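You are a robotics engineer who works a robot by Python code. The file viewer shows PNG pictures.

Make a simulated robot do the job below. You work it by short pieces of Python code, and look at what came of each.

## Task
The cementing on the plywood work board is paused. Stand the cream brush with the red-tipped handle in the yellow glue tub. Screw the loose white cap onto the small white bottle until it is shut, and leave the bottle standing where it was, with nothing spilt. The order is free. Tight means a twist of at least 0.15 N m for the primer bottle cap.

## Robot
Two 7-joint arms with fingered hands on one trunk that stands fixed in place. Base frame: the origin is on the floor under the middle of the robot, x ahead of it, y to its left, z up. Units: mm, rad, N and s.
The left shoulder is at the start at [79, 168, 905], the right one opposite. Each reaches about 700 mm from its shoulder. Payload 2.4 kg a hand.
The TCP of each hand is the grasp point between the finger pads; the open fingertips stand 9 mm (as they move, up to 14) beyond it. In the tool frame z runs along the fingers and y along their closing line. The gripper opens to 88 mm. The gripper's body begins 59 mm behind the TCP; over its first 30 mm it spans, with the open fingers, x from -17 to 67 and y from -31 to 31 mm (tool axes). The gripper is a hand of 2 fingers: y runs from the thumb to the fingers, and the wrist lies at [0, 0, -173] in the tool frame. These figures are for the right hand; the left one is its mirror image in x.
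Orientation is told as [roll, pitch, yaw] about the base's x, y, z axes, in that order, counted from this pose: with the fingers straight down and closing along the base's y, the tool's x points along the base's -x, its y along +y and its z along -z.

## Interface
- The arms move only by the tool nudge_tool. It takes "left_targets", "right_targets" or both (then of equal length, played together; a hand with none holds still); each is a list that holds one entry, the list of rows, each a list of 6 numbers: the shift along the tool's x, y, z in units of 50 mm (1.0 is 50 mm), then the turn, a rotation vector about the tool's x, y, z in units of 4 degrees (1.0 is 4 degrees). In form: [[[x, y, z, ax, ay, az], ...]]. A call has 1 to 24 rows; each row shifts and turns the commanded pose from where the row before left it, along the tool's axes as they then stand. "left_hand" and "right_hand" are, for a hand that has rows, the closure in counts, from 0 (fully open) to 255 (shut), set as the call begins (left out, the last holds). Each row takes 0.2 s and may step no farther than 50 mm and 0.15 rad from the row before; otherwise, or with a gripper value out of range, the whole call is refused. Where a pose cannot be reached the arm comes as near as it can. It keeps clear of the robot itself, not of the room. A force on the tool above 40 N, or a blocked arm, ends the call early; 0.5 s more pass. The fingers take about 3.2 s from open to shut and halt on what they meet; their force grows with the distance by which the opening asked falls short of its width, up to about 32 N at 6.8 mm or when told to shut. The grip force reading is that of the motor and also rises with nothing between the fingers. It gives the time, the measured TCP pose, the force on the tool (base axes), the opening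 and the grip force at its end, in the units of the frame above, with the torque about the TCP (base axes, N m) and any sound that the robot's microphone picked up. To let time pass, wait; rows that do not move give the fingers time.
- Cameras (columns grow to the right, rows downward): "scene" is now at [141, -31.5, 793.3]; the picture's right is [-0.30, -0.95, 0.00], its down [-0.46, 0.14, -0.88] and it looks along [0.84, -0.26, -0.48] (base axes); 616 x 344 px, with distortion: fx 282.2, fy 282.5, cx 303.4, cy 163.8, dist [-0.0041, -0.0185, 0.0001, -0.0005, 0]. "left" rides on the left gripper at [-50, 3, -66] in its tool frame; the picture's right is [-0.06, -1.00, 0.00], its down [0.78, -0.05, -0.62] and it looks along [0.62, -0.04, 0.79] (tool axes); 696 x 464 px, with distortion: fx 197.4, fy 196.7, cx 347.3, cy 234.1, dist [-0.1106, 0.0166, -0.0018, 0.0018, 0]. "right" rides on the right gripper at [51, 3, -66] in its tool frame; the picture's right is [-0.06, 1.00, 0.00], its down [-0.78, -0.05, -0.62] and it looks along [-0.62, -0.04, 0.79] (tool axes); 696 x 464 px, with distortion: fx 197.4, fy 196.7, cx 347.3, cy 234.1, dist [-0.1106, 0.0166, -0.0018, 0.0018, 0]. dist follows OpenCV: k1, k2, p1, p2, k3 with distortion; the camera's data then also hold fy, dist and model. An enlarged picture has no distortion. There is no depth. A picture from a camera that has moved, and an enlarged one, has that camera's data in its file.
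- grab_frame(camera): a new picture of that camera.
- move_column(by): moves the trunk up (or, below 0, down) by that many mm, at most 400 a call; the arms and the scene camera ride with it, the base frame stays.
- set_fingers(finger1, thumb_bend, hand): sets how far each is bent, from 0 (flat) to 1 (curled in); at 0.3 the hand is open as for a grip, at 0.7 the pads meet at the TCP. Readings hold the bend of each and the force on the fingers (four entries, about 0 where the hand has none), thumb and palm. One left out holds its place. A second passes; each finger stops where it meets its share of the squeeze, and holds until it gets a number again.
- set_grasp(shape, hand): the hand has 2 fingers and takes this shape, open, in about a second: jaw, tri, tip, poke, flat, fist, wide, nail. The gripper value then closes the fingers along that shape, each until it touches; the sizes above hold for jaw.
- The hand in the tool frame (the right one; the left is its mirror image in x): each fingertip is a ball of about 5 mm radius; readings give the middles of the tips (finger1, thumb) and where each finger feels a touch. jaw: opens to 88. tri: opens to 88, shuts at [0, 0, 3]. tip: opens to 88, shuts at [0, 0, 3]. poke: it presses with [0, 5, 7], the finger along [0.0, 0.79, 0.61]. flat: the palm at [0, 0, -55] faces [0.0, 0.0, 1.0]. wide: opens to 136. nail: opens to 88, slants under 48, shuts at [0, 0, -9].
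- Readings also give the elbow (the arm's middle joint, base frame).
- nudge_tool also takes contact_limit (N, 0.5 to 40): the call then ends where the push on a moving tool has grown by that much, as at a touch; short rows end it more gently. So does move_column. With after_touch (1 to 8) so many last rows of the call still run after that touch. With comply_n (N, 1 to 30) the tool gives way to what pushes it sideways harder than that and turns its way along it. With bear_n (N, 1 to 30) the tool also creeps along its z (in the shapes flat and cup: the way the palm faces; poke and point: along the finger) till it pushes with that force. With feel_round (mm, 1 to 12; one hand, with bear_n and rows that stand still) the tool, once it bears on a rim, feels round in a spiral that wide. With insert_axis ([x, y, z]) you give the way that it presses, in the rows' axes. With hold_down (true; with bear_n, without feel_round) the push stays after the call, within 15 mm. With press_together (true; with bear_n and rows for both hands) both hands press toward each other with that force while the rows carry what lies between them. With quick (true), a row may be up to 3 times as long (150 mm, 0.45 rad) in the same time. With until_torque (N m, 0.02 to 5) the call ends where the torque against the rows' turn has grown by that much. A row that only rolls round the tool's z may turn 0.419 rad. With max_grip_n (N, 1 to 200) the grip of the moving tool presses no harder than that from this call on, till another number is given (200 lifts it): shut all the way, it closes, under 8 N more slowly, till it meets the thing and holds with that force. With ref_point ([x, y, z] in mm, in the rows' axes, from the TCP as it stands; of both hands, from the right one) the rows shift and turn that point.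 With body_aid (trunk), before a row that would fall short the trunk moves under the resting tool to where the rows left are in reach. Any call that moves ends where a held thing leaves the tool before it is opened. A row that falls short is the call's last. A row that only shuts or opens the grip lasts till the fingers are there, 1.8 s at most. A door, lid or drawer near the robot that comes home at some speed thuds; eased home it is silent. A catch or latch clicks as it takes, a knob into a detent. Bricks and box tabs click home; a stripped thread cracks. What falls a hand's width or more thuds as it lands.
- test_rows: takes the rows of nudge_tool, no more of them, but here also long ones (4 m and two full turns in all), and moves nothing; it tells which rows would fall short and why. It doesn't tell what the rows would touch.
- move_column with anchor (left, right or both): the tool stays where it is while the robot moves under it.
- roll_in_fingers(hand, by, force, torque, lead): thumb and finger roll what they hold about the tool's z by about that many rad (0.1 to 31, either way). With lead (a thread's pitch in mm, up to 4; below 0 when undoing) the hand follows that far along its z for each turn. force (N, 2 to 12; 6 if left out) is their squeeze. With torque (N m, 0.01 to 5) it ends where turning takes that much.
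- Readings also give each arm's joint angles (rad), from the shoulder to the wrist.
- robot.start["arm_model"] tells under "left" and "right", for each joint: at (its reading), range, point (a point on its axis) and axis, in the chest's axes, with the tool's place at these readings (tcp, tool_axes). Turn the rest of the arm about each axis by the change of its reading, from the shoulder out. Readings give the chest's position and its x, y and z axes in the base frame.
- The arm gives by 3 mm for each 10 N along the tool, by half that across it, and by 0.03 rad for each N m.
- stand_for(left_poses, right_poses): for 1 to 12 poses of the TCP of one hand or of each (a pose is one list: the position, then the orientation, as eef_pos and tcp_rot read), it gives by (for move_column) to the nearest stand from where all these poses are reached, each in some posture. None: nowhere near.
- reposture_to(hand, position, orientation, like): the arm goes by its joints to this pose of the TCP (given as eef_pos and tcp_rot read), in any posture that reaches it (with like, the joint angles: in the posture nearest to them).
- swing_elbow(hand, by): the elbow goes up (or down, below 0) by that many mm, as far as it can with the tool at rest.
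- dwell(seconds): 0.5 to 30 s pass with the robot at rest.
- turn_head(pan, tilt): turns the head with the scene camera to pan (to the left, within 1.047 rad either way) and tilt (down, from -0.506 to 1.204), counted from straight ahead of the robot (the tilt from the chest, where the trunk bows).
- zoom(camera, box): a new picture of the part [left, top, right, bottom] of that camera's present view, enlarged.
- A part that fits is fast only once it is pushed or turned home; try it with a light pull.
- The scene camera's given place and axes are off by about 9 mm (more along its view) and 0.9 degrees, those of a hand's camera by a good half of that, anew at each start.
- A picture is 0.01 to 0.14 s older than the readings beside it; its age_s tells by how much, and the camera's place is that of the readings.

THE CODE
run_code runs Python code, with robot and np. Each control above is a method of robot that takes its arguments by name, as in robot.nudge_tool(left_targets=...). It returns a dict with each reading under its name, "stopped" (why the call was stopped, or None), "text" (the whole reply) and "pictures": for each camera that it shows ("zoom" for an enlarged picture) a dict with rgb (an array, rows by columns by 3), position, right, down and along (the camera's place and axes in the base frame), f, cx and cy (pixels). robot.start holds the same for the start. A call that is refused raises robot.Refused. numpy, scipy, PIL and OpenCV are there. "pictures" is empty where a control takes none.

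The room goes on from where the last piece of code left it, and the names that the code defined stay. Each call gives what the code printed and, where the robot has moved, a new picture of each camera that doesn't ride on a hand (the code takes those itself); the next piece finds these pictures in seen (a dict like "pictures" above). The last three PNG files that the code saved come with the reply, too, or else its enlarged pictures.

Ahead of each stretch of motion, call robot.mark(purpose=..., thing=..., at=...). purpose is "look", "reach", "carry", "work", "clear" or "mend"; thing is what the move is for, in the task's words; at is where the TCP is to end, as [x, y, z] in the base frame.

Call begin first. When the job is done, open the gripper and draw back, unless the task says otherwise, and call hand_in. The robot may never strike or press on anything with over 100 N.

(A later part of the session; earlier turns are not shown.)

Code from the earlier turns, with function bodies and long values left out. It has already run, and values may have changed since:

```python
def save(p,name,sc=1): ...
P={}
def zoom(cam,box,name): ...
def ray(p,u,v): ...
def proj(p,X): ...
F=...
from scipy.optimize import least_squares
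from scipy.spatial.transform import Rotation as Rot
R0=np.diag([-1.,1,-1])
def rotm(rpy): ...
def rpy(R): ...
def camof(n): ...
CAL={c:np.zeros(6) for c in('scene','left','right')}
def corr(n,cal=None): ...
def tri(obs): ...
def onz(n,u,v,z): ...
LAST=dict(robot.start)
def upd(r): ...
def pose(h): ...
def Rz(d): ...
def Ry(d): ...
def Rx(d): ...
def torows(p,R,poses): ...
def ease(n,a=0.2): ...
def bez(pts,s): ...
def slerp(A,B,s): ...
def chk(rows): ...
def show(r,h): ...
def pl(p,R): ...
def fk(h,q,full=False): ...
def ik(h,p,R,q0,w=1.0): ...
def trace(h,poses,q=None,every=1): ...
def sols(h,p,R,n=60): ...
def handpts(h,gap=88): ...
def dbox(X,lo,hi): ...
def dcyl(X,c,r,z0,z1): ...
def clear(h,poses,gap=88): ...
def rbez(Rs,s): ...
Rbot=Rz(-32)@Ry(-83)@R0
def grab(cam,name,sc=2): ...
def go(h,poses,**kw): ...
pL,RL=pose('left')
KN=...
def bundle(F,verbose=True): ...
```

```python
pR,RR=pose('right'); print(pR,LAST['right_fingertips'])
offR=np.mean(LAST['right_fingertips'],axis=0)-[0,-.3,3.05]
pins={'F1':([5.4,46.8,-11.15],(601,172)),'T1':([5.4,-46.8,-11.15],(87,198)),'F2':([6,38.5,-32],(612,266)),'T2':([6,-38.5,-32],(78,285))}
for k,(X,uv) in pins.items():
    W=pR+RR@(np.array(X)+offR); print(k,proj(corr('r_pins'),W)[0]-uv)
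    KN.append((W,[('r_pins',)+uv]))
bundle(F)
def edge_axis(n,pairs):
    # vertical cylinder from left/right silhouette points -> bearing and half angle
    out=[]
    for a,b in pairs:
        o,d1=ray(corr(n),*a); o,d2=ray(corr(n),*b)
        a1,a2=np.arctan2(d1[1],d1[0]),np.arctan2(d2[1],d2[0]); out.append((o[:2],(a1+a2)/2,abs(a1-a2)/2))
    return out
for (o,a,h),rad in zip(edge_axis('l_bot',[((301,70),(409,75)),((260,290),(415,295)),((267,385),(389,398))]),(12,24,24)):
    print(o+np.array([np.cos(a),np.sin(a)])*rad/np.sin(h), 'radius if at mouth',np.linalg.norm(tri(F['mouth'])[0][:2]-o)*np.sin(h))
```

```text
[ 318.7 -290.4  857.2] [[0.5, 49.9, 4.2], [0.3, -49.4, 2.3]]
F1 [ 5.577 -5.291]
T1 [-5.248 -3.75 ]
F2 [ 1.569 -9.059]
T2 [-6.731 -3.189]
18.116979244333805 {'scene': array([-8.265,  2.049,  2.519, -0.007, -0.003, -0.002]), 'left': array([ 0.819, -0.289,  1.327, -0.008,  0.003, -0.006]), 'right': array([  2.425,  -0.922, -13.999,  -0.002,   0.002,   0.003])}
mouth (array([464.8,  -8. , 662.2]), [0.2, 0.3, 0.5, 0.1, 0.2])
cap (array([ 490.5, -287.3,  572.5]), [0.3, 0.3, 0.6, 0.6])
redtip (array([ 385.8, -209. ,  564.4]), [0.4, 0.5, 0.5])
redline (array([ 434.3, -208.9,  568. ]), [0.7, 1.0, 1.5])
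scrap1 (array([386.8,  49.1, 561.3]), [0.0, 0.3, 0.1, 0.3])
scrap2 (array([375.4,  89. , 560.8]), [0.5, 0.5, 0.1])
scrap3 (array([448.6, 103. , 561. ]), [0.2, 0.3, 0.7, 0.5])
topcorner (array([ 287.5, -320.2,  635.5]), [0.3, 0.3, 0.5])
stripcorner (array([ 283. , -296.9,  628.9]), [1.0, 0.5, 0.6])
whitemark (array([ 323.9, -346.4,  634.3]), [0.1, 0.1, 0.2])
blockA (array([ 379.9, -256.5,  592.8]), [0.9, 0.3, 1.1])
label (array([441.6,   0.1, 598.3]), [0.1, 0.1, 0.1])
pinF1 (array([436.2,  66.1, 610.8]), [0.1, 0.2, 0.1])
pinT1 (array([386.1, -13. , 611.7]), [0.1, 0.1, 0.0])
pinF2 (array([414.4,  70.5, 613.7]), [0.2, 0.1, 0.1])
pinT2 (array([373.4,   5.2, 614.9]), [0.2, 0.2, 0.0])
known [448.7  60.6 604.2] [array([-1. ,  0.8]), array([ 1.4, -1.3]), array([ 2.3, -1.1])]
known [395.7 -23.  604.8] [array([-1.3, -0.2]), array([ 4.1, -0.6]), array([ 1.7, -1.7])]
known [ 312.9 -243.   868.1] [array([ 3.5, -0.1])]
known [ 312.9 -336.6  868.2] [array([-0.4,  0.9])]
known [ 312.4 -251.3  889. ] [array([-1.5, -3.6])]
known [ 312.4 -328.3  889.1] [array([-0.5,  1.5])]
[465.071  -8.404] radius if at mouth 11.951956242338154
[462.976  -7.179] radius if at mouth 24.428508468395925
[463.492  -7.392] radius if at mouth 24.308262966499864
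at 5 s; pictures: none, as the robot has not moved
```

```python
bot=np.array([464.8,-8.0,600.])
robot.mark(purpose='reach',thing='small white bottle',at=[float(v) for v in bot])
p,R=pose('left'); s=ease(6,0.3)
ps=list(zip(bez([p,bot],s),slerp(R,Rbot,s)))
r=go('left',ps,left_hand=62)
grab('left','l2'); zoom('scene',[130,110,290,240],'s_b2');
```

```text
6 rows; max step 12.7 mm 0.002 rad
stopped: None t 6.8
  left_eef_pos [465.6, -10.5, 599.8]
  left_tcp_rot [-0.022, -1.45, -0.536]
  left_wrist_force [-0.2, 0.4, -0.1]
  left_ft_torque [-0.01, 0.04, -0.01]
  left_finger_gap 64.7
  left_grasp_force 0.0
  left_shape jaw
  left_bend [0.4, 0.41]
  left_finger forces [0.0, 0.0, 0.1, 0.0, 0.0, 0.1]
  left_fingertips [[-0.5, 38.9, 2.7], [-0.2, -38.7, 3.0]]
  left_joint angles [0.204, 0.154, -0.473, 1.728, -2.646, 0.183, -1.946]
  left_elbow [93.2, 195.5, 633.7]
  left joints allow a turn about the tool's z of [1.222, -1.222]
  trunk travel left (down, up) [-138.0, 711.0]
  chest position [62.7, -1.2, 909.9]
  chest axes [[0.9705, 0.0003, -0.241], [0.0, 1.0, 0.0013], [0.241, -0.0012, 0.9705]]
  head pan, tilt [-0.304, 0.494]
  err [ 0.8 -2.5 -0.2] [-0.17  0.01  0.04]
s_b2 (346, 616, 3) {'position': array([140.3, -31.6, 793.5]), 'right': array([-0.3  , -0.954, -0.   ]), 'down': array([-0.455,  0.143, -0.879]), 'along': array([ 0.839, -0.263, -0.477]), 'f': 749.1, 'cx': 556.9, 'cy': 143.3, 'age_s': 0.037}
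at 7 s; pictures: scene, l2.png, s_b2.png
```

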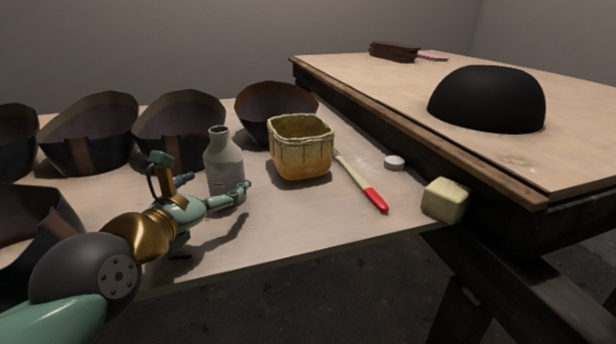

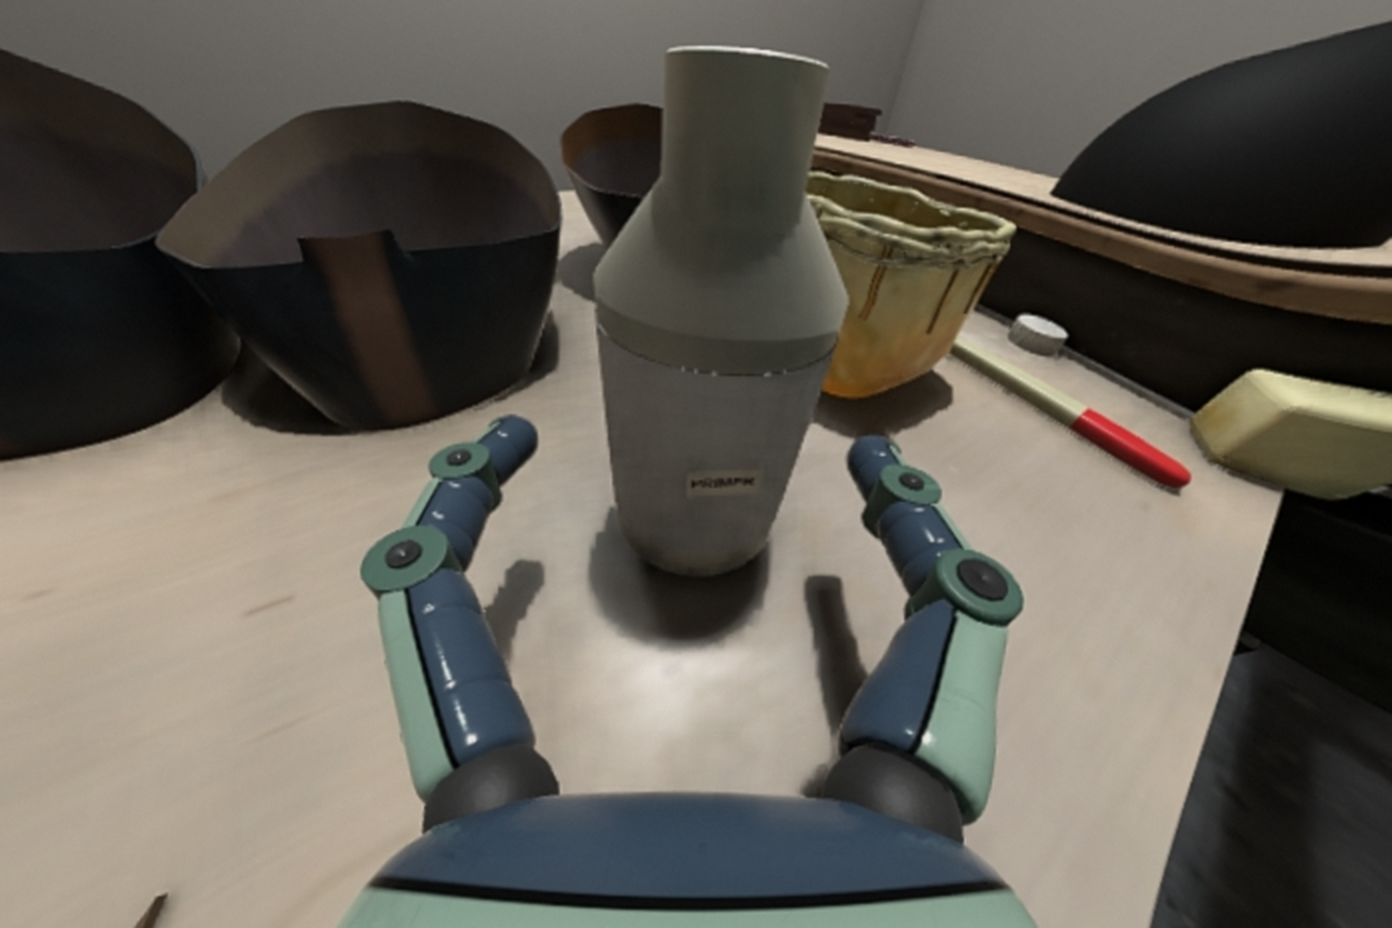

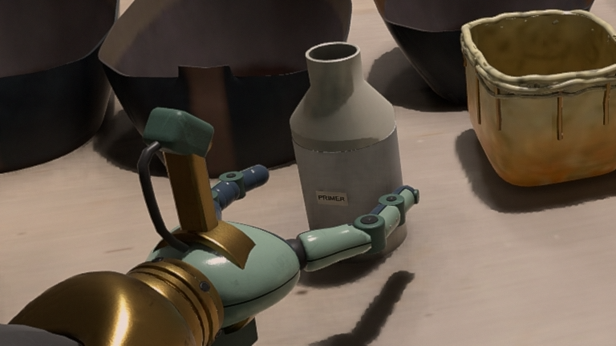

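```python
print(r['text'])
zoom('right',[460,150,560,245],'r_b2');
zoom('left',[270,10,440,300],'l_b2');
zoom('scene',[165,118,275,215],'s_b3');
```

```text
time: 6.8
left_eef_pos: [465.6, -10.5, 599.8]
left_tcp_rot: [-0.022, -1.45, -0.536]
left_wrist_force: [-0.2, 0.4, -0.1]
left_ft_torque: [-0.01, 0.04, -0.01]
left_finger_gap: 64.7
left_grasp_force: 0.0
left_shape: jaw
left_bend: [0.4, 0.41]
left_finger forces: [0.0, 0.0, 0.1, 0.0, 0.0, 0.1]
left_fingertips: [[-0.5, 38.9, 2.7], [-0.2, -38.7, 3.0]]
left_joint angles: [0.204, 0.154, -0.473, 1.728, -2.646, 0.183, -1.946]
left_elbow: [93.2, 195.5, 633.7]
right_eef_pos: [318.7, -290.4, 857.2]
right_tcp_rot: [-0.001, 0.002, 0.0]
right_wrist_force: [0.6, 0.2, -0.5]
right_ft_torque: [-0.04, -0.02, -0.02]
right_finger_gap: 88.0
right_grasp_force: 0.1
right_shape: jaw
right_bend: [0.3, 0.3]
right_finger forces: [0.0, 0.1, 0.0, 0.0, 0.0, 0.0]
right_fingertips: [[0.5, 49.9, 4.2], [0.3, -49.4, 2.3]]
right_joint angles: [1.766, 1.417, -0.995, 2.157, 1.878, -2.011, -0.764]
right_elbow: [145.1, -433.9, 918.1]
left joints allow a turn about the tool's z of: [1.222, -1.222]
trunk travel left (down, up): [-138.0, 711.0]
chest position: [62.7, -1.2, 909.9]
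chest axes: [[0.9705, 0.0003, -0.241], [0.0, 1.0, 0.0013], [0.241, -0.0012, 0.9705]]
head pan, tilt: [-0.304, 0.494]
r_b2 (460, 696, 3) {'position': array([ 269.2, -288.1,  922.1]), 'right': array([0.063, 0.998, 0.   ]), 'down': array([ 0.786, -0.05 ,  0.617]), 'along': array([ 0.615, -0.039, -0.787]), 'f': 821.5, 'cx': -407.6, 'cy': 405.0, 'age_s': 0.04}
l_b2 (460, 696, 3) {'position': array([416.6,  26.2, 656.3]), 'right': array([-0.519, -0.853,  0.063]), 'down': array([-0.63 ,  0.331, -0.703]), 'along': array([ 0.578, -0.404, -0.709]), 'f': 272.3, 'cx': 336.6, 'cy': 364.7, 'age_s': 0.03}
s_b3 (346, 616, 3) {'position': array([140.3, -31.6, 793.5]), 'right': array([-0.3  , -0.954, -0.   ]), 'down': array([-0.455,  0.143, -0.879]), 'along': array([ 0.839, -0.263, -0.477]), 'f': 1006.4, 'cx': 605.8, 'cy': 163.5, 'age_s': 0.037}
at 7 s; pictures: r_b2.png, l_b2.png, s_b3.png
```

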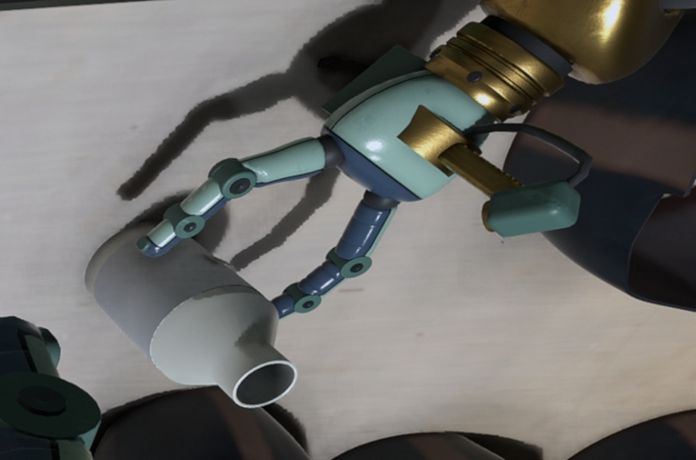

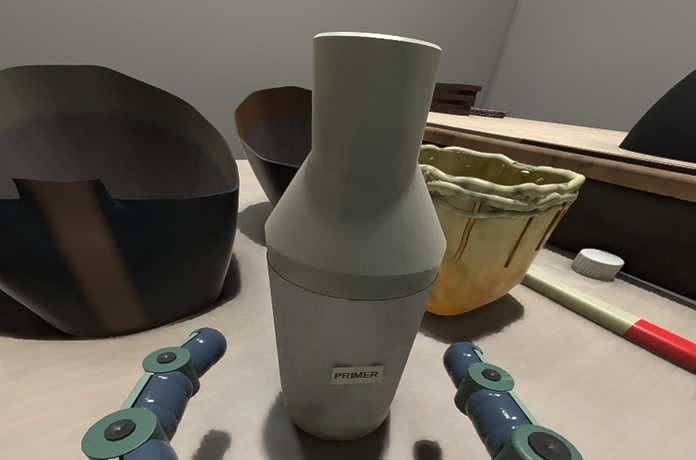

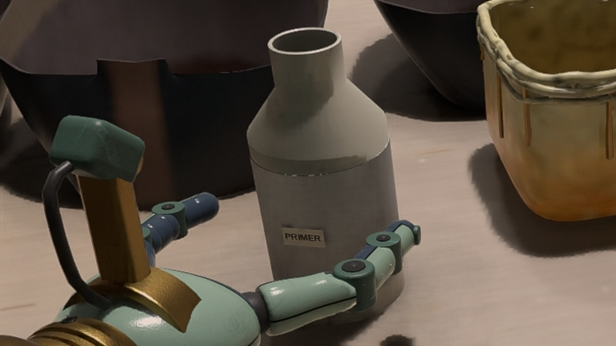

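```python
m2=tri([('r_b2',265,384),('l_b2',377.5,42),('s_b3',304,40)]); print(m2)
lab2=tri([('l_b2',357,375),('s_b3',303.5,237.5)]); print(lab2)
pL,RL=pose('left')
print('in tool',RL.T@(np.r_[m2[0][:2],598]-pL))
print('shift',m2[0]-tri(F['mouth'])[0], RL.T@(m2[0]-tri(F['mouth'])[0]))
for k,o in {'F1':[('r_b2',307,304),('l_b2',165,358),('s_b3',168,207)],'T1':[('r_b2',191,227),('l_b2',492,375),('s_b3',383,237)],'F2':[('r_b2',358,267),('l_b2',119,429)],'T2':[('r_b2',239,186),('l_b2',547,445),('s_b3',353,266)]}.items():
    X,e=tri(o); print(k,RL.T@(X-pL),e)
zoom('scene',[130,190,260,275],'s_under');
```

```text
(array([479.4, -20.8, 662.1]), [0.3, 0.4, 0.1])
(array([456.7, -10.6, 598.5]), [0.0, 0.0])
in tool [-0.277 -1.429 17.253]
shift [ 14.6 -12.8  -0.1] [-2.201 -3.131 19.036]
F1 [ -4.711  44.163 -12.785] [0.1, 0.3, 0.2]
T1 [ -5.743 -38.212 -13.262] [0.2, 0.3, 0.2]
F2 [ -7.123  39.98  -35.985] [0.2, 0.2]
T2 [ -6.115 -39.094 -35.08 ] [0.3, 0.3, 0.1]
s_under (346, 616, 3) {'position': array([140.3, -31.6, 793.5]), 'right': array([-0.3  , -0.954, -0.   ]), 'down': array([-0.455,  0.143, -0.879]), 'along': array([ 0.839, -0.263, -0.477]), 'f': 1141.7, 'cx': 748.7, 'cy': -105.9, 'age_s': 0.037}
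at 7 s; pictures: s_under.png
```

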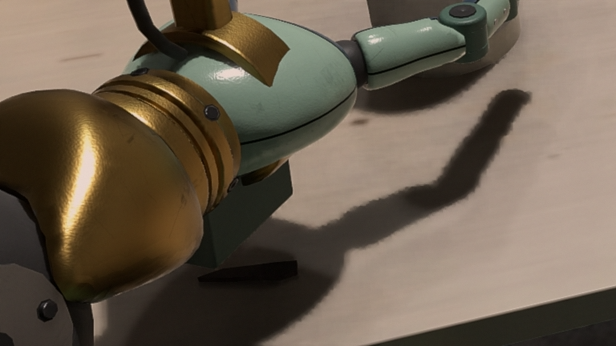

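```python
for k,o in {'F':[('l_b2',209,345),('s_b3',204,205)],'T':[('r_b2',150,245),('l_b2',461,359),('s_b3',403,235)]}.items():
    X,e=tri(o); print(k,RL.T@(X-pL),e)
r=robot.grab_frame(camera='left'); print(r['text'])
print('scrap1',onz('s_under',198,281,561.3))
zoom('scene',[170,150,300,240],'s_b4');
```

```text
F [-2.09  37.498 -2.692] [0.1, 0.1]
T [  1.197 -38.084   2.593] [0.3, 0.4, 0.4]
taken
scrap1 [385.8  49.5 561.3]
s_b4 (346, 616, 3) {'position': array([140.3, -31.6, 793.5]), 'right': array([-0.3  , -0.954, -0.   ]), 'down': array([-0.455,  0.143, -0.879]), 'along': array([ 0.839, -0.263, -0.477]), 'f': 1085.0, 'cx': 571.3, 'cy': 53.0, 'age_s': 0.037}
at 7 s; pictures: s_b4.png
```

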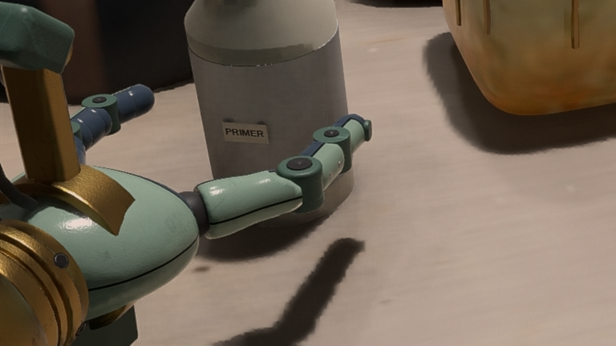

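```python
b2=np.array([479.4,-20.8,599.5]); tgt=b2-1.0*Rbot[:,2]
robot.mark(purpose='mend',thing='small white bottle',at=[float(v) for v in tgt])
p,R=pose('left'); s=ease(4,0.3)
r=go('left',[(x,R) for x in bez([p,tgt],s)],contact_limit=3)
zoom('right',[460,150,560,245],'r_b5');
zoom('left',[270,5,440,320],'l_b5');
zoom('scene',[165,118,275,215],'s_b5');
```

```text
4 rows; max step 5.7 mm 0.0 rad
stopped: None t 8.1
  left_eef_pos [478.6, -17.8, 598.6]
  left_tcp_rot [-0.021, -1.45, -0.535]
  left_wrist_force [-0.3, -0.1, -0.4]
  left_ft_torque [-0.01, 0.03, 0.01]
  left_finger_gap 66.3
  left_grasp_force 0.1
  left_shape jaw
  left_bend [0.4, 0.4]
  left_finger forces [0.0, 0.0, 0.0, 0.0, 0.0, 0.1]
  left_fingertips [[-0.5, 38.9, 2.7], [-0.2, -38.7, 3.0]]
  left_joint angles [0.23, 0.075, -0.426, 1.665, -2.452, 0.213, -2.199]
  left_elbow [101.7, 177.3, 633.5]
  left joints allow a turn about the tool's z of [1.222, -0.873]
  trunk travel left (down, up) [-138.0, 711.0]
  chest position [62.6, -1.3, 909.9]
  chest axes [[0.9705, 0.0004, -0.241], [0.0, 1.0, 0.0015], [0.241, -0.0014, 0.9705]]
  head pan, tilt [-0.304, 0.494]
  err [ 0.   2.5 -1. ] [ 0.01 -0.    0.11]
r_b5 (460, 696, 3) {'position': array([ 269.2, -288.2,  922.1]), 'right': array([0.063, 0.998, 0.   ]), 'down': array([ 0.785, -0.05 ,  0.617]), 'along': array([ 0.616, -0.038, -0.787]), 'f': 821.5, 'cx': -407.6, 'cy': 405.0, 'age_s': 0.045}
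l_b5 (460, 696, 3) {'position': array([430.3,  16.7, 655.3]), 'right': array([-0.519, -0.853,  0.063]), 'down': array([-0.629,  0.331, -0.703]), 'along': array([ 0.579, -0.405, -0.708]), 'f': 250.5, 'cx': 337.6, 'cy': 344.7, 'age_s': 0.035}
s_b5 (346, 616, 3) {'position': array([140.3, -31.8, 793.5]), 'right': array([-0.3  , -0.954, -0.001]), 'down': array([-0.455,  0.143, -0.879]), 'along': array([ 0.839, -0.263, -0.477]), 'f': 1006.4, 'cx': 605.8, 'cy': 163.5, 'age_s': 0.042}
at 8 s; pictures: scene, r_b5.png, l_b5.png, s_b5.png
```

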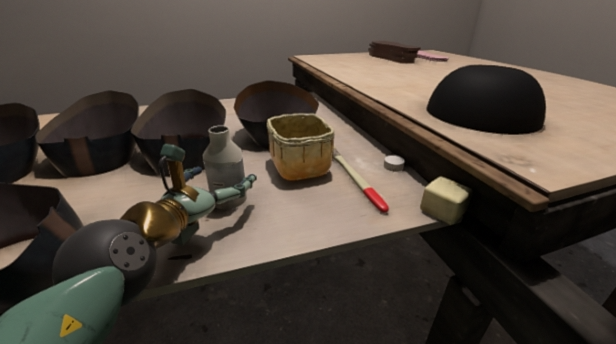

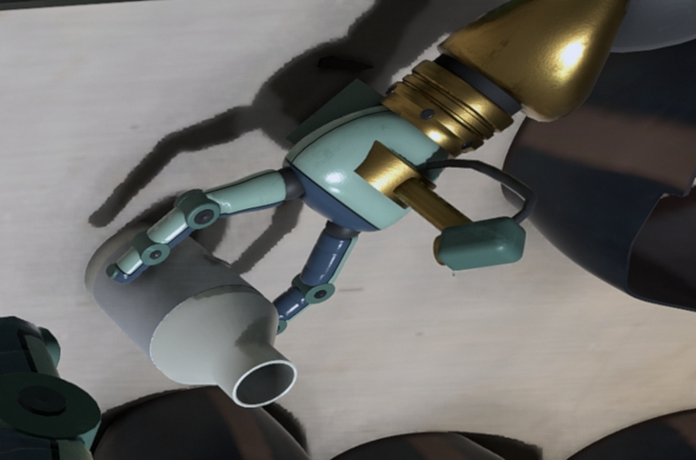

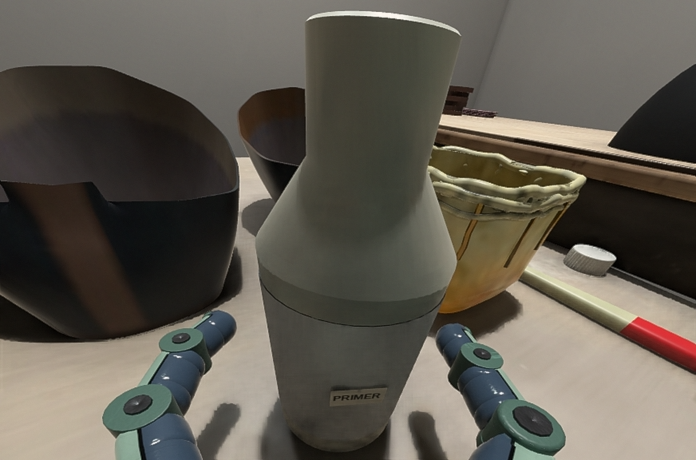

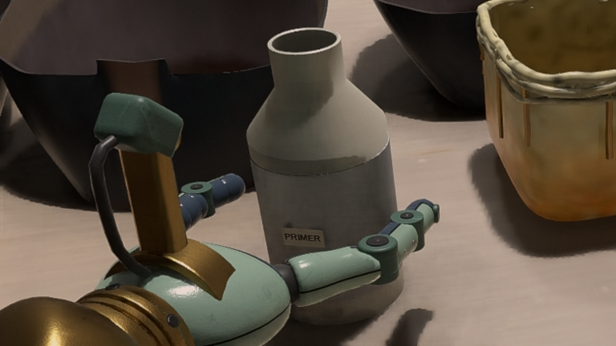

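```python
pL,RL=pose('left'); print(RL.T@(np.array([479.4,-20.8,598])-pL))
robot.mark(purpose='reach',thing='small white bottle',at=[float(v) for v in pL-1.5*RL[:,1]])
r=upd(robot.nudge_tool(left_targets=[[[0,-1.5/50,0,0,0,0],[0]*6,[0]*6,[0]*6]],left_hand=255,max_grip_n=16)); show(r,'left')
zoom('right',[460,150,560,245],'r_b6');
zoom('left',[270,5,440,320],'l_b6');
zoom('scene',[165,118,275,215],'s_b6');
```

```text
[ 0.328 -2.125  2.319]
stopped: None t 9.3
  left_eef_pos [478.6, -18.3, 598.6]
  left_tcp_rot [-0.023, -1.45, -0.532]
  left_wrist_force [0.3, 0.0, 0.4]
  left_mean force [-0.13, -0.13, 0.27]
  left_ft_torque [-0.02, 0.01, -0.01]
  left_finger_gap 45.8
  left_grasp_force 5.8
  left_shape jaw
  left_bend [0.52, 0.47]
  left_finger forces [1.0, 0.0, 0.0, 0.1, 0.9, 0.0]
  left_fingertips [[0.6, 24.9, 3.1], [-0.1, -30.9, 3.4]]
  left_touch [[0.4, 20.8, 2.8], [0.0, -25.5, 3.6]]
  left_joint angles [0.229, 0.07, -0.424, 1.667, -2.457, 0.216, -2.197]
  left_elbow [100.3, 172.8, 635.9]
  left joints allow a turn about the tool's z of [1.222, -0.873]
  trunk travel left (down, up) [-138.0, 711.0]
  chest position [62.7, -1.2, 909.9]
  chest axes [[0.9705, 0.0003, -0.2411], [0.0, 1.0, 0.0013], [0.2411, -0.0013, 0.9705]]
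  head pan, tilt [-0.304, 0.494]
r_b6 (460, 696, 3) {'position': array([ 269.3, -288.1,  922.1]), 'right': array([0.063, 0.998, 0.   ]), 'down': array([ 0.786, -0.049,  0.617]), 'along': array([ 0.616, -0.038, -0.787]), 'f': 821.5, 'cx': -407.6, 'cy': 405.0, 'age_s': 0.03}
l_b6 (460, 696, 3) {'position': array([429.7,  16.8, 656.7]), 'right': array([-0.519, -0.852,  0.064]), 'down': array([-0.629,  0.33 , -0.704]), 'along': array([ 0.579, -0.406, -0.707]), 'f': 250.5, 'cx': 337.6, 'cy': 344.7, 'age_s': 0.021}
s_b6 (346, 616, 3) {'position': array([140.4, -31.7, 793.5]), 'right': array([-0.299, -0.954, -0.   ]), 'down': array([-0.455,  0.143, -0.879]), 'along': array([ 0.839, -0.263, -0.477]), 'f': 1006.4, 'cx': 605.8, 'cy': 163.5, 'age_s': 0.027}
at 9 s; pictures: scene, r_b6.png, l_b6.png, s_b6.png
```

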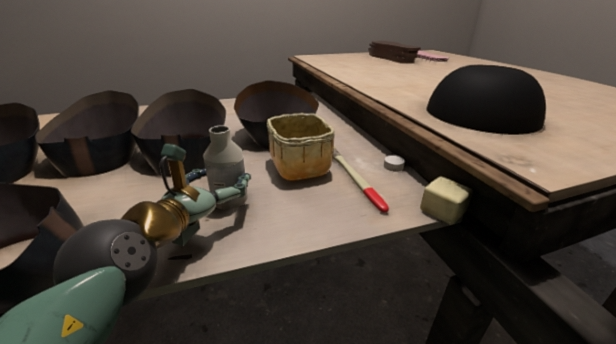

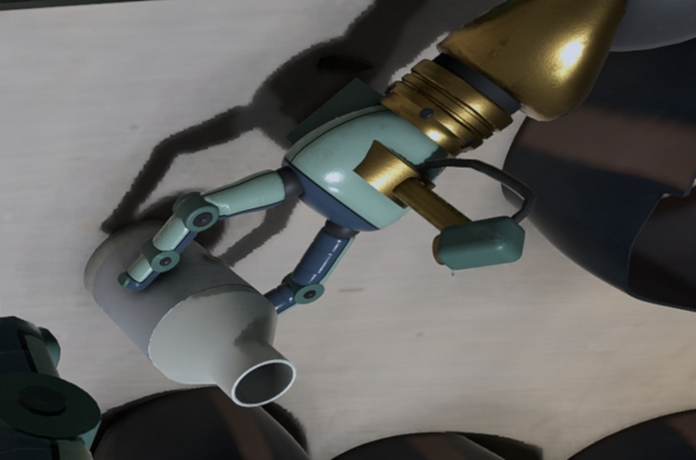

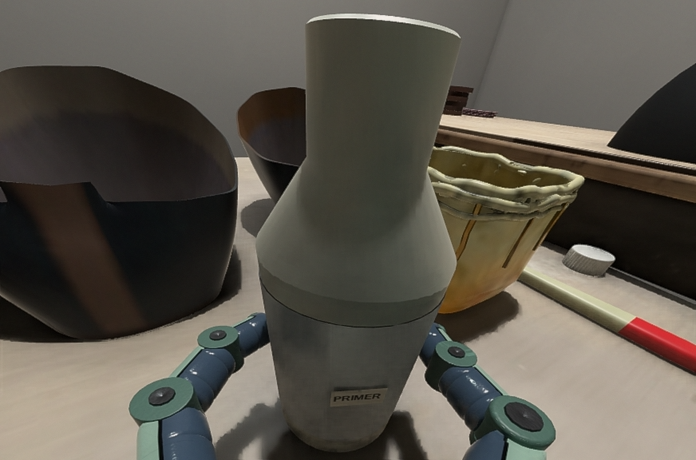

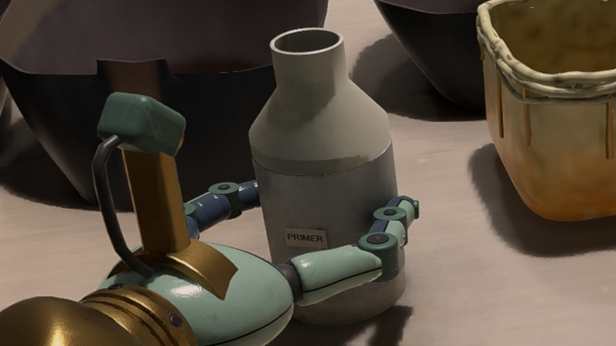

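```python
def rel(h,offs,**kw):
    p,R=pose(h); return go(h,[(p+np.array(o,float),R) for o in offs],**kw)
d=np.array([464.8-479.4,-8+21.3,0])
robot.mark(purpose='mend',thing='small white bottle',at=[float(v) for v in pose('left')[0]+d])
up=np.array([0,0,1.])
r=rel('left',[0*d,0*d,1.5*up,0.15*d+3*up,0.5*d+3.5*up,0.85*d+3*up,d+1.5*up,d-0.5*up,d-0.5*up,d-0.5*up])
zoom('right',[460,150,560,245],'r_b7');
zoom('left',[270,5,440,320],'l_b7');
zoom('scene',[165,118,275,215],'s_b7');
```

```text
10 rows; max step 6.9 mm 0.0 rad
stopped: None t 11.4
  left_eef_pos [462.3, -5.1, 598.9]
  left_tcp_rot [-0.018, -1.45, -0.537]
  left_wrist_force [0.2, -0.5, 1.5]
  left_mean force [0.29, 0.44, 0.94]
  left_ft_torque [0.02, 0.03, 0.0]
  left_finger_gap 40.2
  left_grasp_force 15.7
  left_shape jaw
  left_bend [0.54, 0.5]
  left_finger forces [16.2, 0.0, 0.0, 0.1, 15.6, 0.1]
  left_fingertips [[0.2, 23.1, 3.1], [-0.2, -27.4, 3.4]]
  left_touch [[-0.2, 20.4, 3.5], [0.0, -25.9, 2.9]]
  left_joint angles [0.171, 0.122, -0.419, 1.738, -2.442, 0.209, -2.19]
  left_elbow [84.5, 188.8, 634.3]
  left joints allow a turn about the tool's z of [1.222, -1.047]
  trunk travel left (down, up) [-138.0, 711.0]
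  chest position [62.5, -1.1, 910.0]
  chest axes [[0.9706, 0.0003, -0.2408], [0.0, 1.0, 0.0012], [0.2408, -0.0012, 0.9706]]
  head pan, tilt [-0.304, 0.494]
  err [-1.7 -0.1  0.8] [ 0.03 -0.02 -0.  ]
r_b7 (460, 696, 3) {'position': array([ 269.2, -288. ,  922.2]), 'right': array([0.063, 0.998, 0.   ]), 'down': array([ 0.785, -0.049,  0.617]), 'along': array([ 0.616, -0.038, -0.787]), 'f': 821.5, 'cx': -407.6, 'cy': 405.0, 'age_s': 0.038}
l_b7 (460, 696, 3) {'position': array([413.5,  30. , 655. ]), 'right': array([-0.519, -0.852,  0.063]), 'down': array([-0.628,  0.33 , -0.705]), 'along': array([ 0.58 , -0.405, -0.707]), 'f': 250.5, 'cx': 337.6, 'cy': 344.7, 'age_s': 0.029}
s_b7 (346, 616, 3) {'position': array([140.2, -31.6, 793.6]), 'right': array([-0.299, -0.954, -0.   ]), 'down': array([-0.455,  0.143, -0.879]), 'along': array([ 0.839, -0.263, -0.477]), 'f': 1006.4, 'cx': 605.8, 'cy': 163.5, 'age_s': 0.035}
at 11 s; pictures: scene, r_b7.png, l_b7.png, s_b7.png
```

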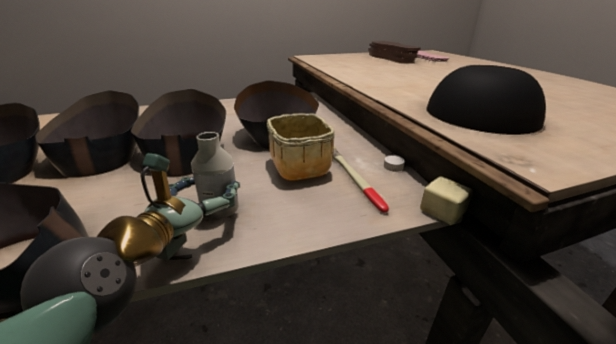

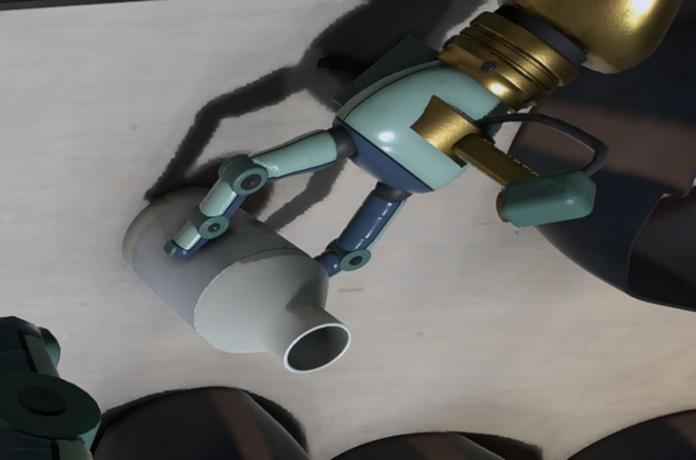

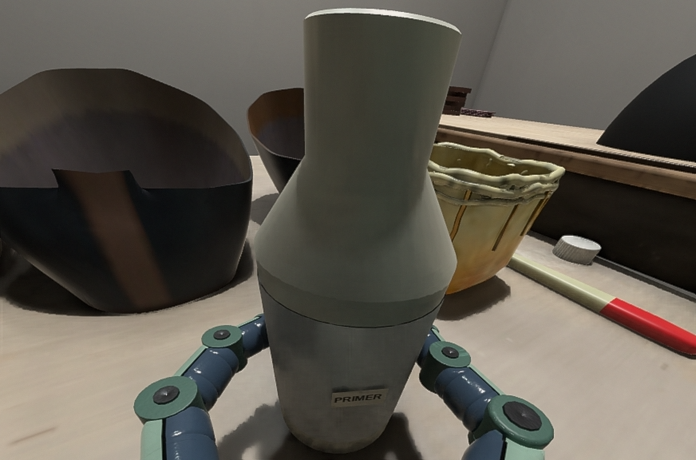

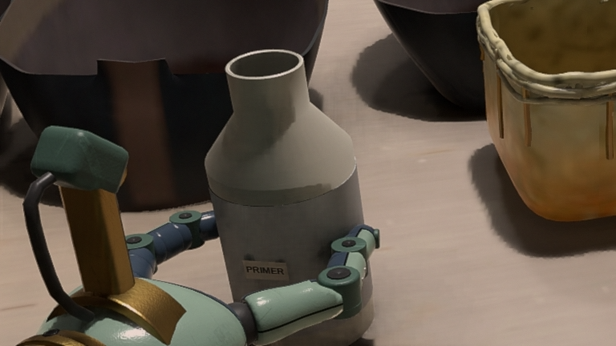

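```python
m3=tri([('r_b7',317,348),('l_b7',383,22),('s_b7',264,64.5)]); lab3=tri([('l_b7',359,398),('s_b7',265.5,271)]); print(m3,lab3,np.linalg.norm((m3[0]-lab3[0])[:2]))
zs=629; print('strip',onz('r_brush',172,280,zs),onz('r_brush',160,100,zs),'cap',tri(F['cap']))
LEAN=14
Rcap=Rx(-LEAN)@Rz(-90)@R0
capc=np.array([490.5,-287.3,565.5]); gcap=capc-3.2*Rcap[:,2]
CMD={'right':pose('right'),'left':pose('left')}
def go(h,poses,**kw):
    rows=torows(*CMD[h],poses); chk(rows)
    r=upd(robot.nudge_tool(**{h+'_targets':[rows]},**kw)); show(r,h)
    p,R=pose(h); print('  err',(p-poses[-1][0]).round(1),np.degrees(Rot.from_matrix(R@poses[-1][1].T).as_rotvec()).round(2))
    CMD[h]=(np.array(poses[-1][0],float),poses[-1][1]) if r['stopped'] is None else (p,R)
    return r
p,R=CMD['right']; s=ease(16)
preR=gcap-50*Rcap[:,2]
posesR=list(zip(bez([p,preR-120*Rcap[:,2],preR],s),slerp(R,Rcap,s*1.12)))
clear('right',posesR,70); clear('right',[(gcap,Rcap)],48)
t=robot.test_rows(right_targets=[torows(p,R,posesR+[(gcap,Rcap)])])['text']; print(t)
if 'every row' in t:
    robot.mark(purpose='reach',thing='loose white cap',at=[float(v) for v in gcap])
    r=go('right',posesR,right_hand=110)
    grab('right','r2'); zoom('scene',[340,90,460,190],'s_c1')
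```

```text
(array([462.4,  -7.6, 662. ]), [0.3, 0.4, 0.1]) (array([439.6,   2.2, 598.6]), [0.2, 0.2]) 24.81692970534425
strip [ 454.5 -297.5  629. ] [ 378.4 -296.8  629. ] cap (array([ 490.5, -287.3,  572.5]), [0.3, 0.3, 0.6, 0.6])
{'bottle': (161, 14), 'shoeL': (321, 13), 'board': (48, 15), 'tub': (30, 15), 'strip': (15, 15), 'bench': (32, 15), 'block': (35, 15), 'shoesB': (77, 13)}
{'bottle': (165, 0), 'shoeL': (330, 0), 'board': (0, 0), 'tub': (10, 0), 'strip': (14, 0), 'bench': (20, 0), 'block': (40, 0), 'shoesB': (88, 0)}
every row is in reach
right fingertips at the last pose, as now bent (base frame): [[540.0, -286.0, 565.0], [441.0, -286.0, 566.0]]
16 rows; max step 24.1 mm 0.139 rad
stopped: None t 15.1
  right_eef_pos [491.3, -273.9, 615.0]
  right_tcp_rot [0.0, -0.242, -1.57]
  right_wrist_force [-0.5, 0.0, -0.2]
  right_ft_torque [0.02, -0.01, -0.02]
  right_finger_gap 49.0
  right_grasp_force 0.0
  right_shape jaw
  right_bend [0.47, 0.48]
  right_finger forces [0.1, 0.1, 0.1, 0.0, 0.1, 0.0]
  right_fingertips [[-0.3, 30.1, 2.2], [-0.3, -29.4, 2.8]]
  right_joint angles [1.36, 0.812, -1.309, 1.417, 1.073, -1.585, 0.593]
  right_elbow [266.4, -344.2, 820.9]
  right joints allow a turn about the tool's z of [3.665, -3.665]
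  trunk travel left (down, up) [-138.0, 711.0]
  chest position [63.8, -0.0, 909.6]
  chest axes [[0.9704, 0.0002, -0.2414], [0.0, 1.0, 0.0008], [0.2414, -0.0008, 0.9704]]
  head pan, tilt [-0.304, 0.494]
  err [ 0.8  0.5 -2.1] [0.13 0.   0.05]
s_c1 (346, 616, 3) {'position': array([140.7, -31.3, 793.6]), 'right': array([-0.299, -0.954,  0.   ]), 'down': array([-0.455,  0.143, -0.879]), 'along': array([ 0.839, -0.263, -0.477]), 'f': 975.2, 'cx': -27.2, 'cy': 255.8, 'age_s': 0.038}
at 15 s; pictures: scene, r2.png, s_c1.png
```

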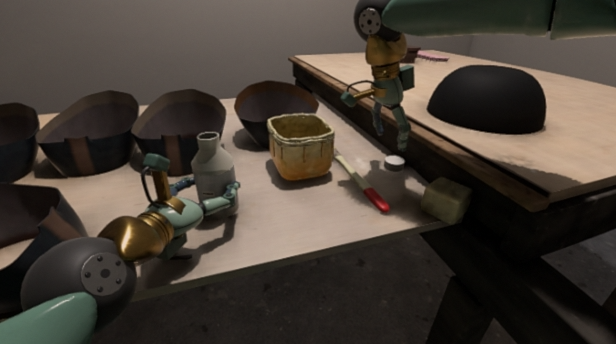

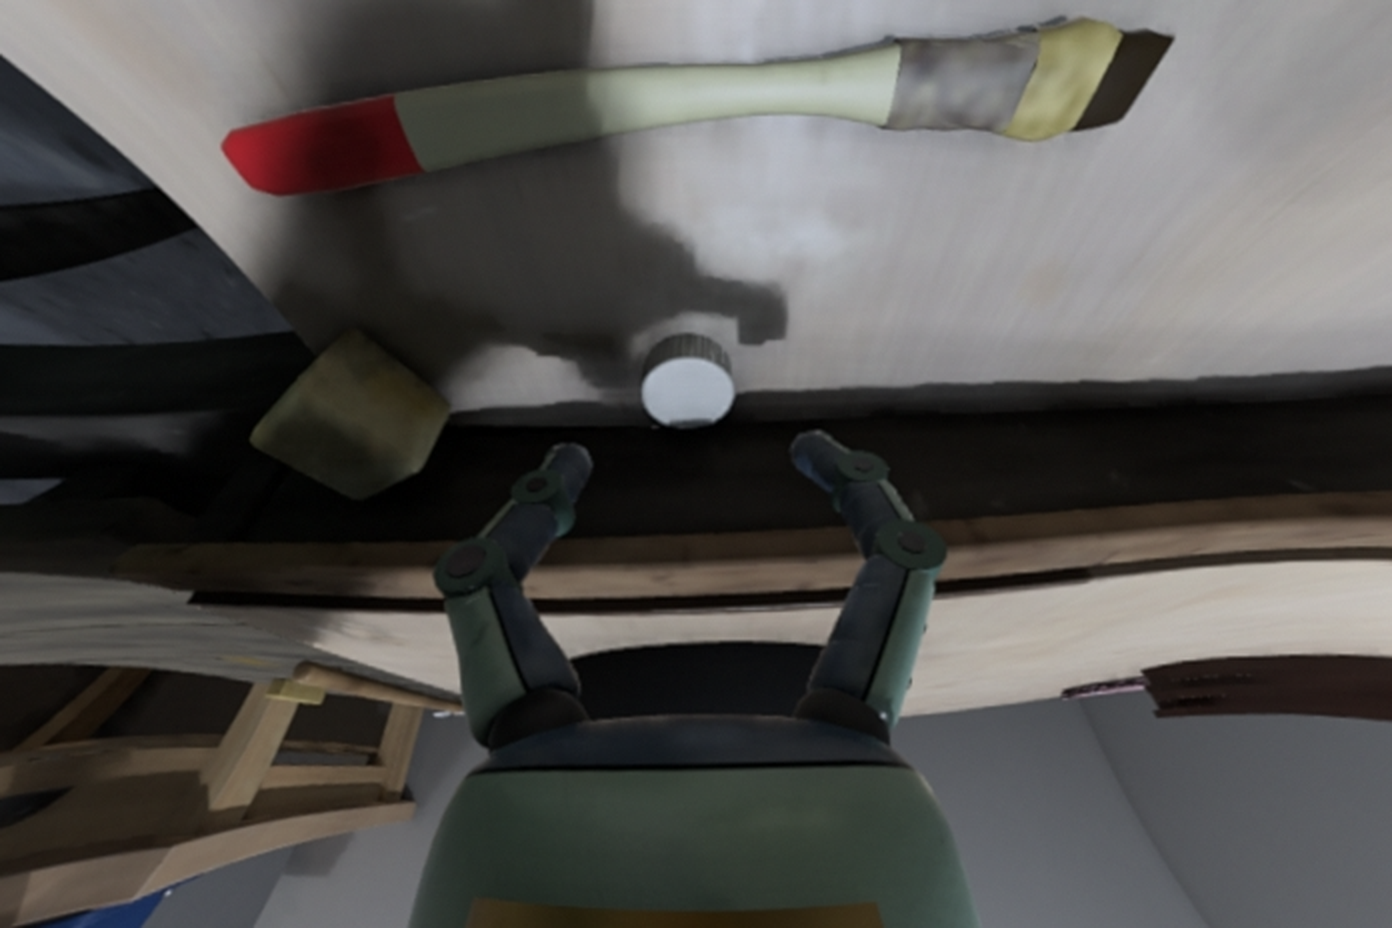

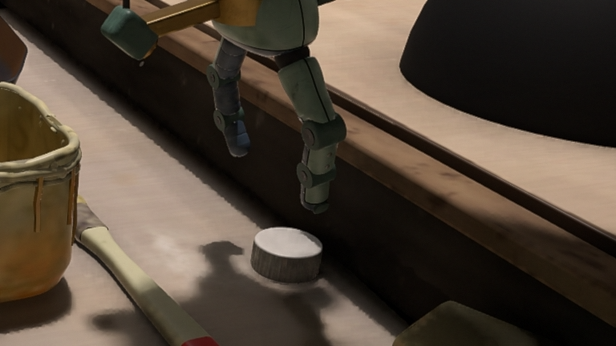

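```python
zoom('right',[255,150,445,265],'r_c1');
zoom('right',[100,0,600,110],'r_br1');
zoom('scene',[345,115,445,175],'s_c2');
```

```text
r_c1 (460, 696, 3) {'position': array([ 494.6, -210.6,  667. ]), 'right': array([ 0.998, -0.058,  0.015]), 'down': array([-0.048, -0.613,  0.788]), 'along': array([-0.036, -0.788, -0.615]), 'f': 690.7, 'cx': 338.7, 'cy': 328.3, 'age_s': 0.041}
r_br1 (460, 696, 3) {'position': array([ 494.6, -210.6,  667. ]), 'right': array([ 0.998, -0.058,  0.015]), 'down': array([-0.048, -0.613,  0.788]), 'along': array([-0.036, -0.788, -0.615]), 'f': 225.4, 'cx': 348.1, 'cy': 411.4, 'age_s': 0.041}
s_c2 (346, 616, 3) {'position': array([140.7, -31.3, 793.6]), 'right': array([-0.299, -0.954,  0.   ]), 'down': array([-0.455,  0.143, -0.879]), 'along': array([ 0.839, -0.263, -0.477]), 'f': 1625.8, 'cx': -221.1, 'cy': 281.6, 'age_s': 0.038}
at 15 s; pictures: r_c1.png, r_br1.png, s_c2.png
```

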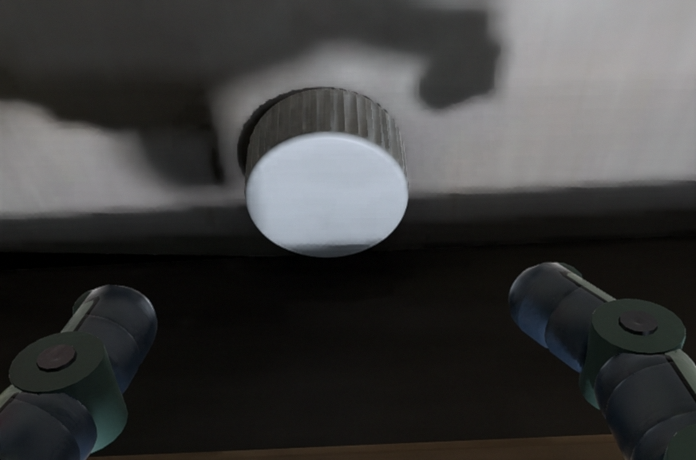

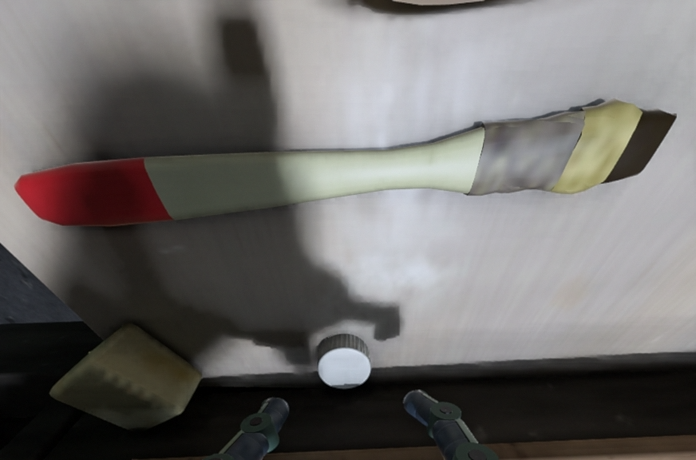

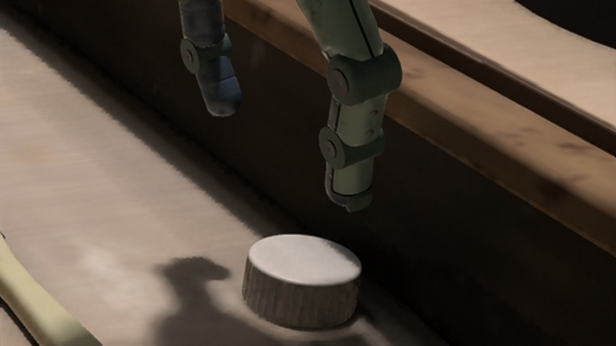

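```python
F['cap']+=[('r_c1',327,195.5),('s_c2',304,259)]
F['rpinT1']=[('r_c1',57,357),('s_c2',330,149)]
F['rpinF1']=[('r_c1',638,322),('s_c2',187,54)]
F['brA']=[('r_br1',677,115),('r_brush',355,422)]
F['brB']=[('r_br1',641,173),('r_brush',333,423)]
pR,RR=pose('right')
print('before',tri(F['cap']))
bundle(F,verbose=False); print(CAL)
for k in('cap','mouth','rpinT1','rpinF1','brA','brB','stripcorner'): print(k,tri(F[k]))
for k in('rpinT1','rpinF1'): print(k,RR.T@(tri(F[k])[0]-pR))
tT=tri([('r_c1',122,320),('s_c2',346,193)]); tF=tri([('r_c1',543,297),('s_c2',223,99)])
print(tT,tF,RR.T@(tT[0]-pR),RR.T@(tF[0]-pR))
c=tri([('r_c1',327,195.5),('s_c2',304,259)]); print(c)
z=c[0][2]; print([onz('r_c1',u,v,z) for u,v in[(246,196),(408,192),(327,131),(327,257)]])
print([onz('r_c1',322,87,zz) for zz in(555,557,559)],[onz('s_c2',305,329,zz) for zz in(555,557,559)])
```

```text
before (array([ 491. , -287.9,  572.3]), [0.1, 0.7, 1.0, 0.3, 1.3, 0.2])
{'scene': array([-8.039,  3.573,  2.347, -0.001, -0.004, -0.004]), 'left': array([ 0.38 , -0.169,  1.72 , -0.005,  0.006, -0.005]), 'right': array([  2.253,  -1.359, -14.134,  -0.005,   0.002,   0.002])}
cap (array([ 491.3, -288. ,  573.3]), [0.4, 0.4, 0.4, 0.6, 0.6, 0.4])
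mouth (array([465.3,  -8.1, 662.1]), [0.1, 0.4, 0.6, 0.1, 0.3])
rpinT1 (array([ 459.6, -266.2,  624.4]), [0.3, 0.3])
rpinF1 (array([ 530.6, -266.1,  623.8]), [0.1, 0.1])
brA (array([ 596.6, -203.7,  566.5]), [0.2, 0.2])
brB (array([ 598.2, -215.7,  565.3]), [0.1, 0.1])
stripcorner (array([ 283.5, -297.4,  628.9]), [0.9, 0.5, 0.6])
rpinT1 [  5.247 -31.694 -10.977]
rpinF1 [  5.433  39.306 -10.405]
(array([ 462.2, -275.9,  610.3]), [1.0, 1.0]) (array([ 523.2, -275.2,  611.7]), [0.0, 0.0]) [ -0.793 -29.102   5.037] [-0.496 31.899  3.521]
(array([ 491.8, -288.4,  573.2]), [0.2, 0.2])
[array([ 476.3, -287.1,  573.2]), array([ 507.4, -288.4,  573.2]), array([ 492.9, -273.4,  573.2]), array([ 490.6, -305.2,  573.2])]
[array([ 491.8, -276.5,  555. ]), array([ 491.9, -275.2,  557. ]), array([ 492. , -273.9,  559. ])] [array([ 483.7, -286.9,  555. ]), array([ 480.8, -284.6,  557. ]), array([ 477.9, -282.4,  559. ])]
at 15 s; pictures: none, as the robot has not moved
```

```python
p,R=CMD['right']; tgt=p+np.array([-0.2,-13.8,-45.3])
robot.mark(purpose='reach',thing='loose white cap',at=[float(v) for v in tgt])
r=go('right',[(x,R) for x in bez([p,tgt],ease(6,0.25))],contact_limit=4)
zoom('right',[255,165,445,290],'r_c3');
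zoom('scene',[345,125,445,185],'s_c3');
zoom('left',[470,110,590,200],'l_c3');
```

```text
6 rows; max step 10.1 mm 0.0 rad
stopped: None t 18.1
  right_eef_pos [489.2, -287.2, 571.7]
  right_tcp_rot [0.0, -0.24, -1.57]
  right_wrist_force [-0.2, -0.4, -0.5]
  right_ft_torque [0.0, -0.04, -0.01]
  right_finger_gap 49.0
  right_grasp_force 0.0
  right_shape jaw
  right_bend [0.47, 0.48]
  right_finger forces [0.0, 0.0, 0.0, 0.0, 0.0, 0.0]
  right_fingertips [[-0.3, 30.1, 2.2], [-0.3, -29.4, 2.8]]
  right_joint angles [1.281, 0.787, -1.321, 1.312, 1.031, -1.468, 0.548]
  right_elbow [265.9, -340.8, 805.9]
  right joints allow a turn about the tool's z of [3.665, -3.665]
  trunk travel left (down, up) [-138.0, 711.0]
  chest position [63.7, -0.0, 909.6]
  chest axes [[0.9704, 0.0002, -0.2413], [0.0, 1.0, 0.0008], [0.2413, -0.0008, 0.9704]]
  head pan, tilt [-0.304, 0.494]
  err [-1.1  1.  -0.1] [0.25 0.   0.05]
r_c3 (460, 696, 3) {'position': array([ 492.8, -222.5,  622.9]), 'right': array([ 0.998, -0.058,  0.016]), 'down': array([-0.048, -0.613,  0.788]), 'along': array([-0.036, -0.788, -0.615]), 'f': 695.0, 'cx': 338.6, 'cy': 253.8, 'age_s': 0.046}
s_c3 (346, 616, 3) {'position': array([140.7, -31.3, 793.6]), 'right': array([-0.299, -0.954,  0.   ]), 'down': array([-0.455,  0.143, -0.879]), 'along': array([ 0.839, -0.263, -0.477]), 'f': 1628.3, 'cx': -221.9, 'cy': 224.1, 'age_s': 0.042}
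l_c3 (460, 696, 3) {'position': array([413.5,  29.9, 654.9]), 'right': array([-0.519, -0.852,  0.064]), 'down': array([-0.628,  0.33 , -0.704]), 'along': array([ 0.579, -0.406, -0.707]), 'f': 800.6, 'cx': -503.1, 'cy': 604.3, 'age_s': 0.036}
at 18 s; pictures: scene, r_c3.png, s_c3.png, l_c3.png
```

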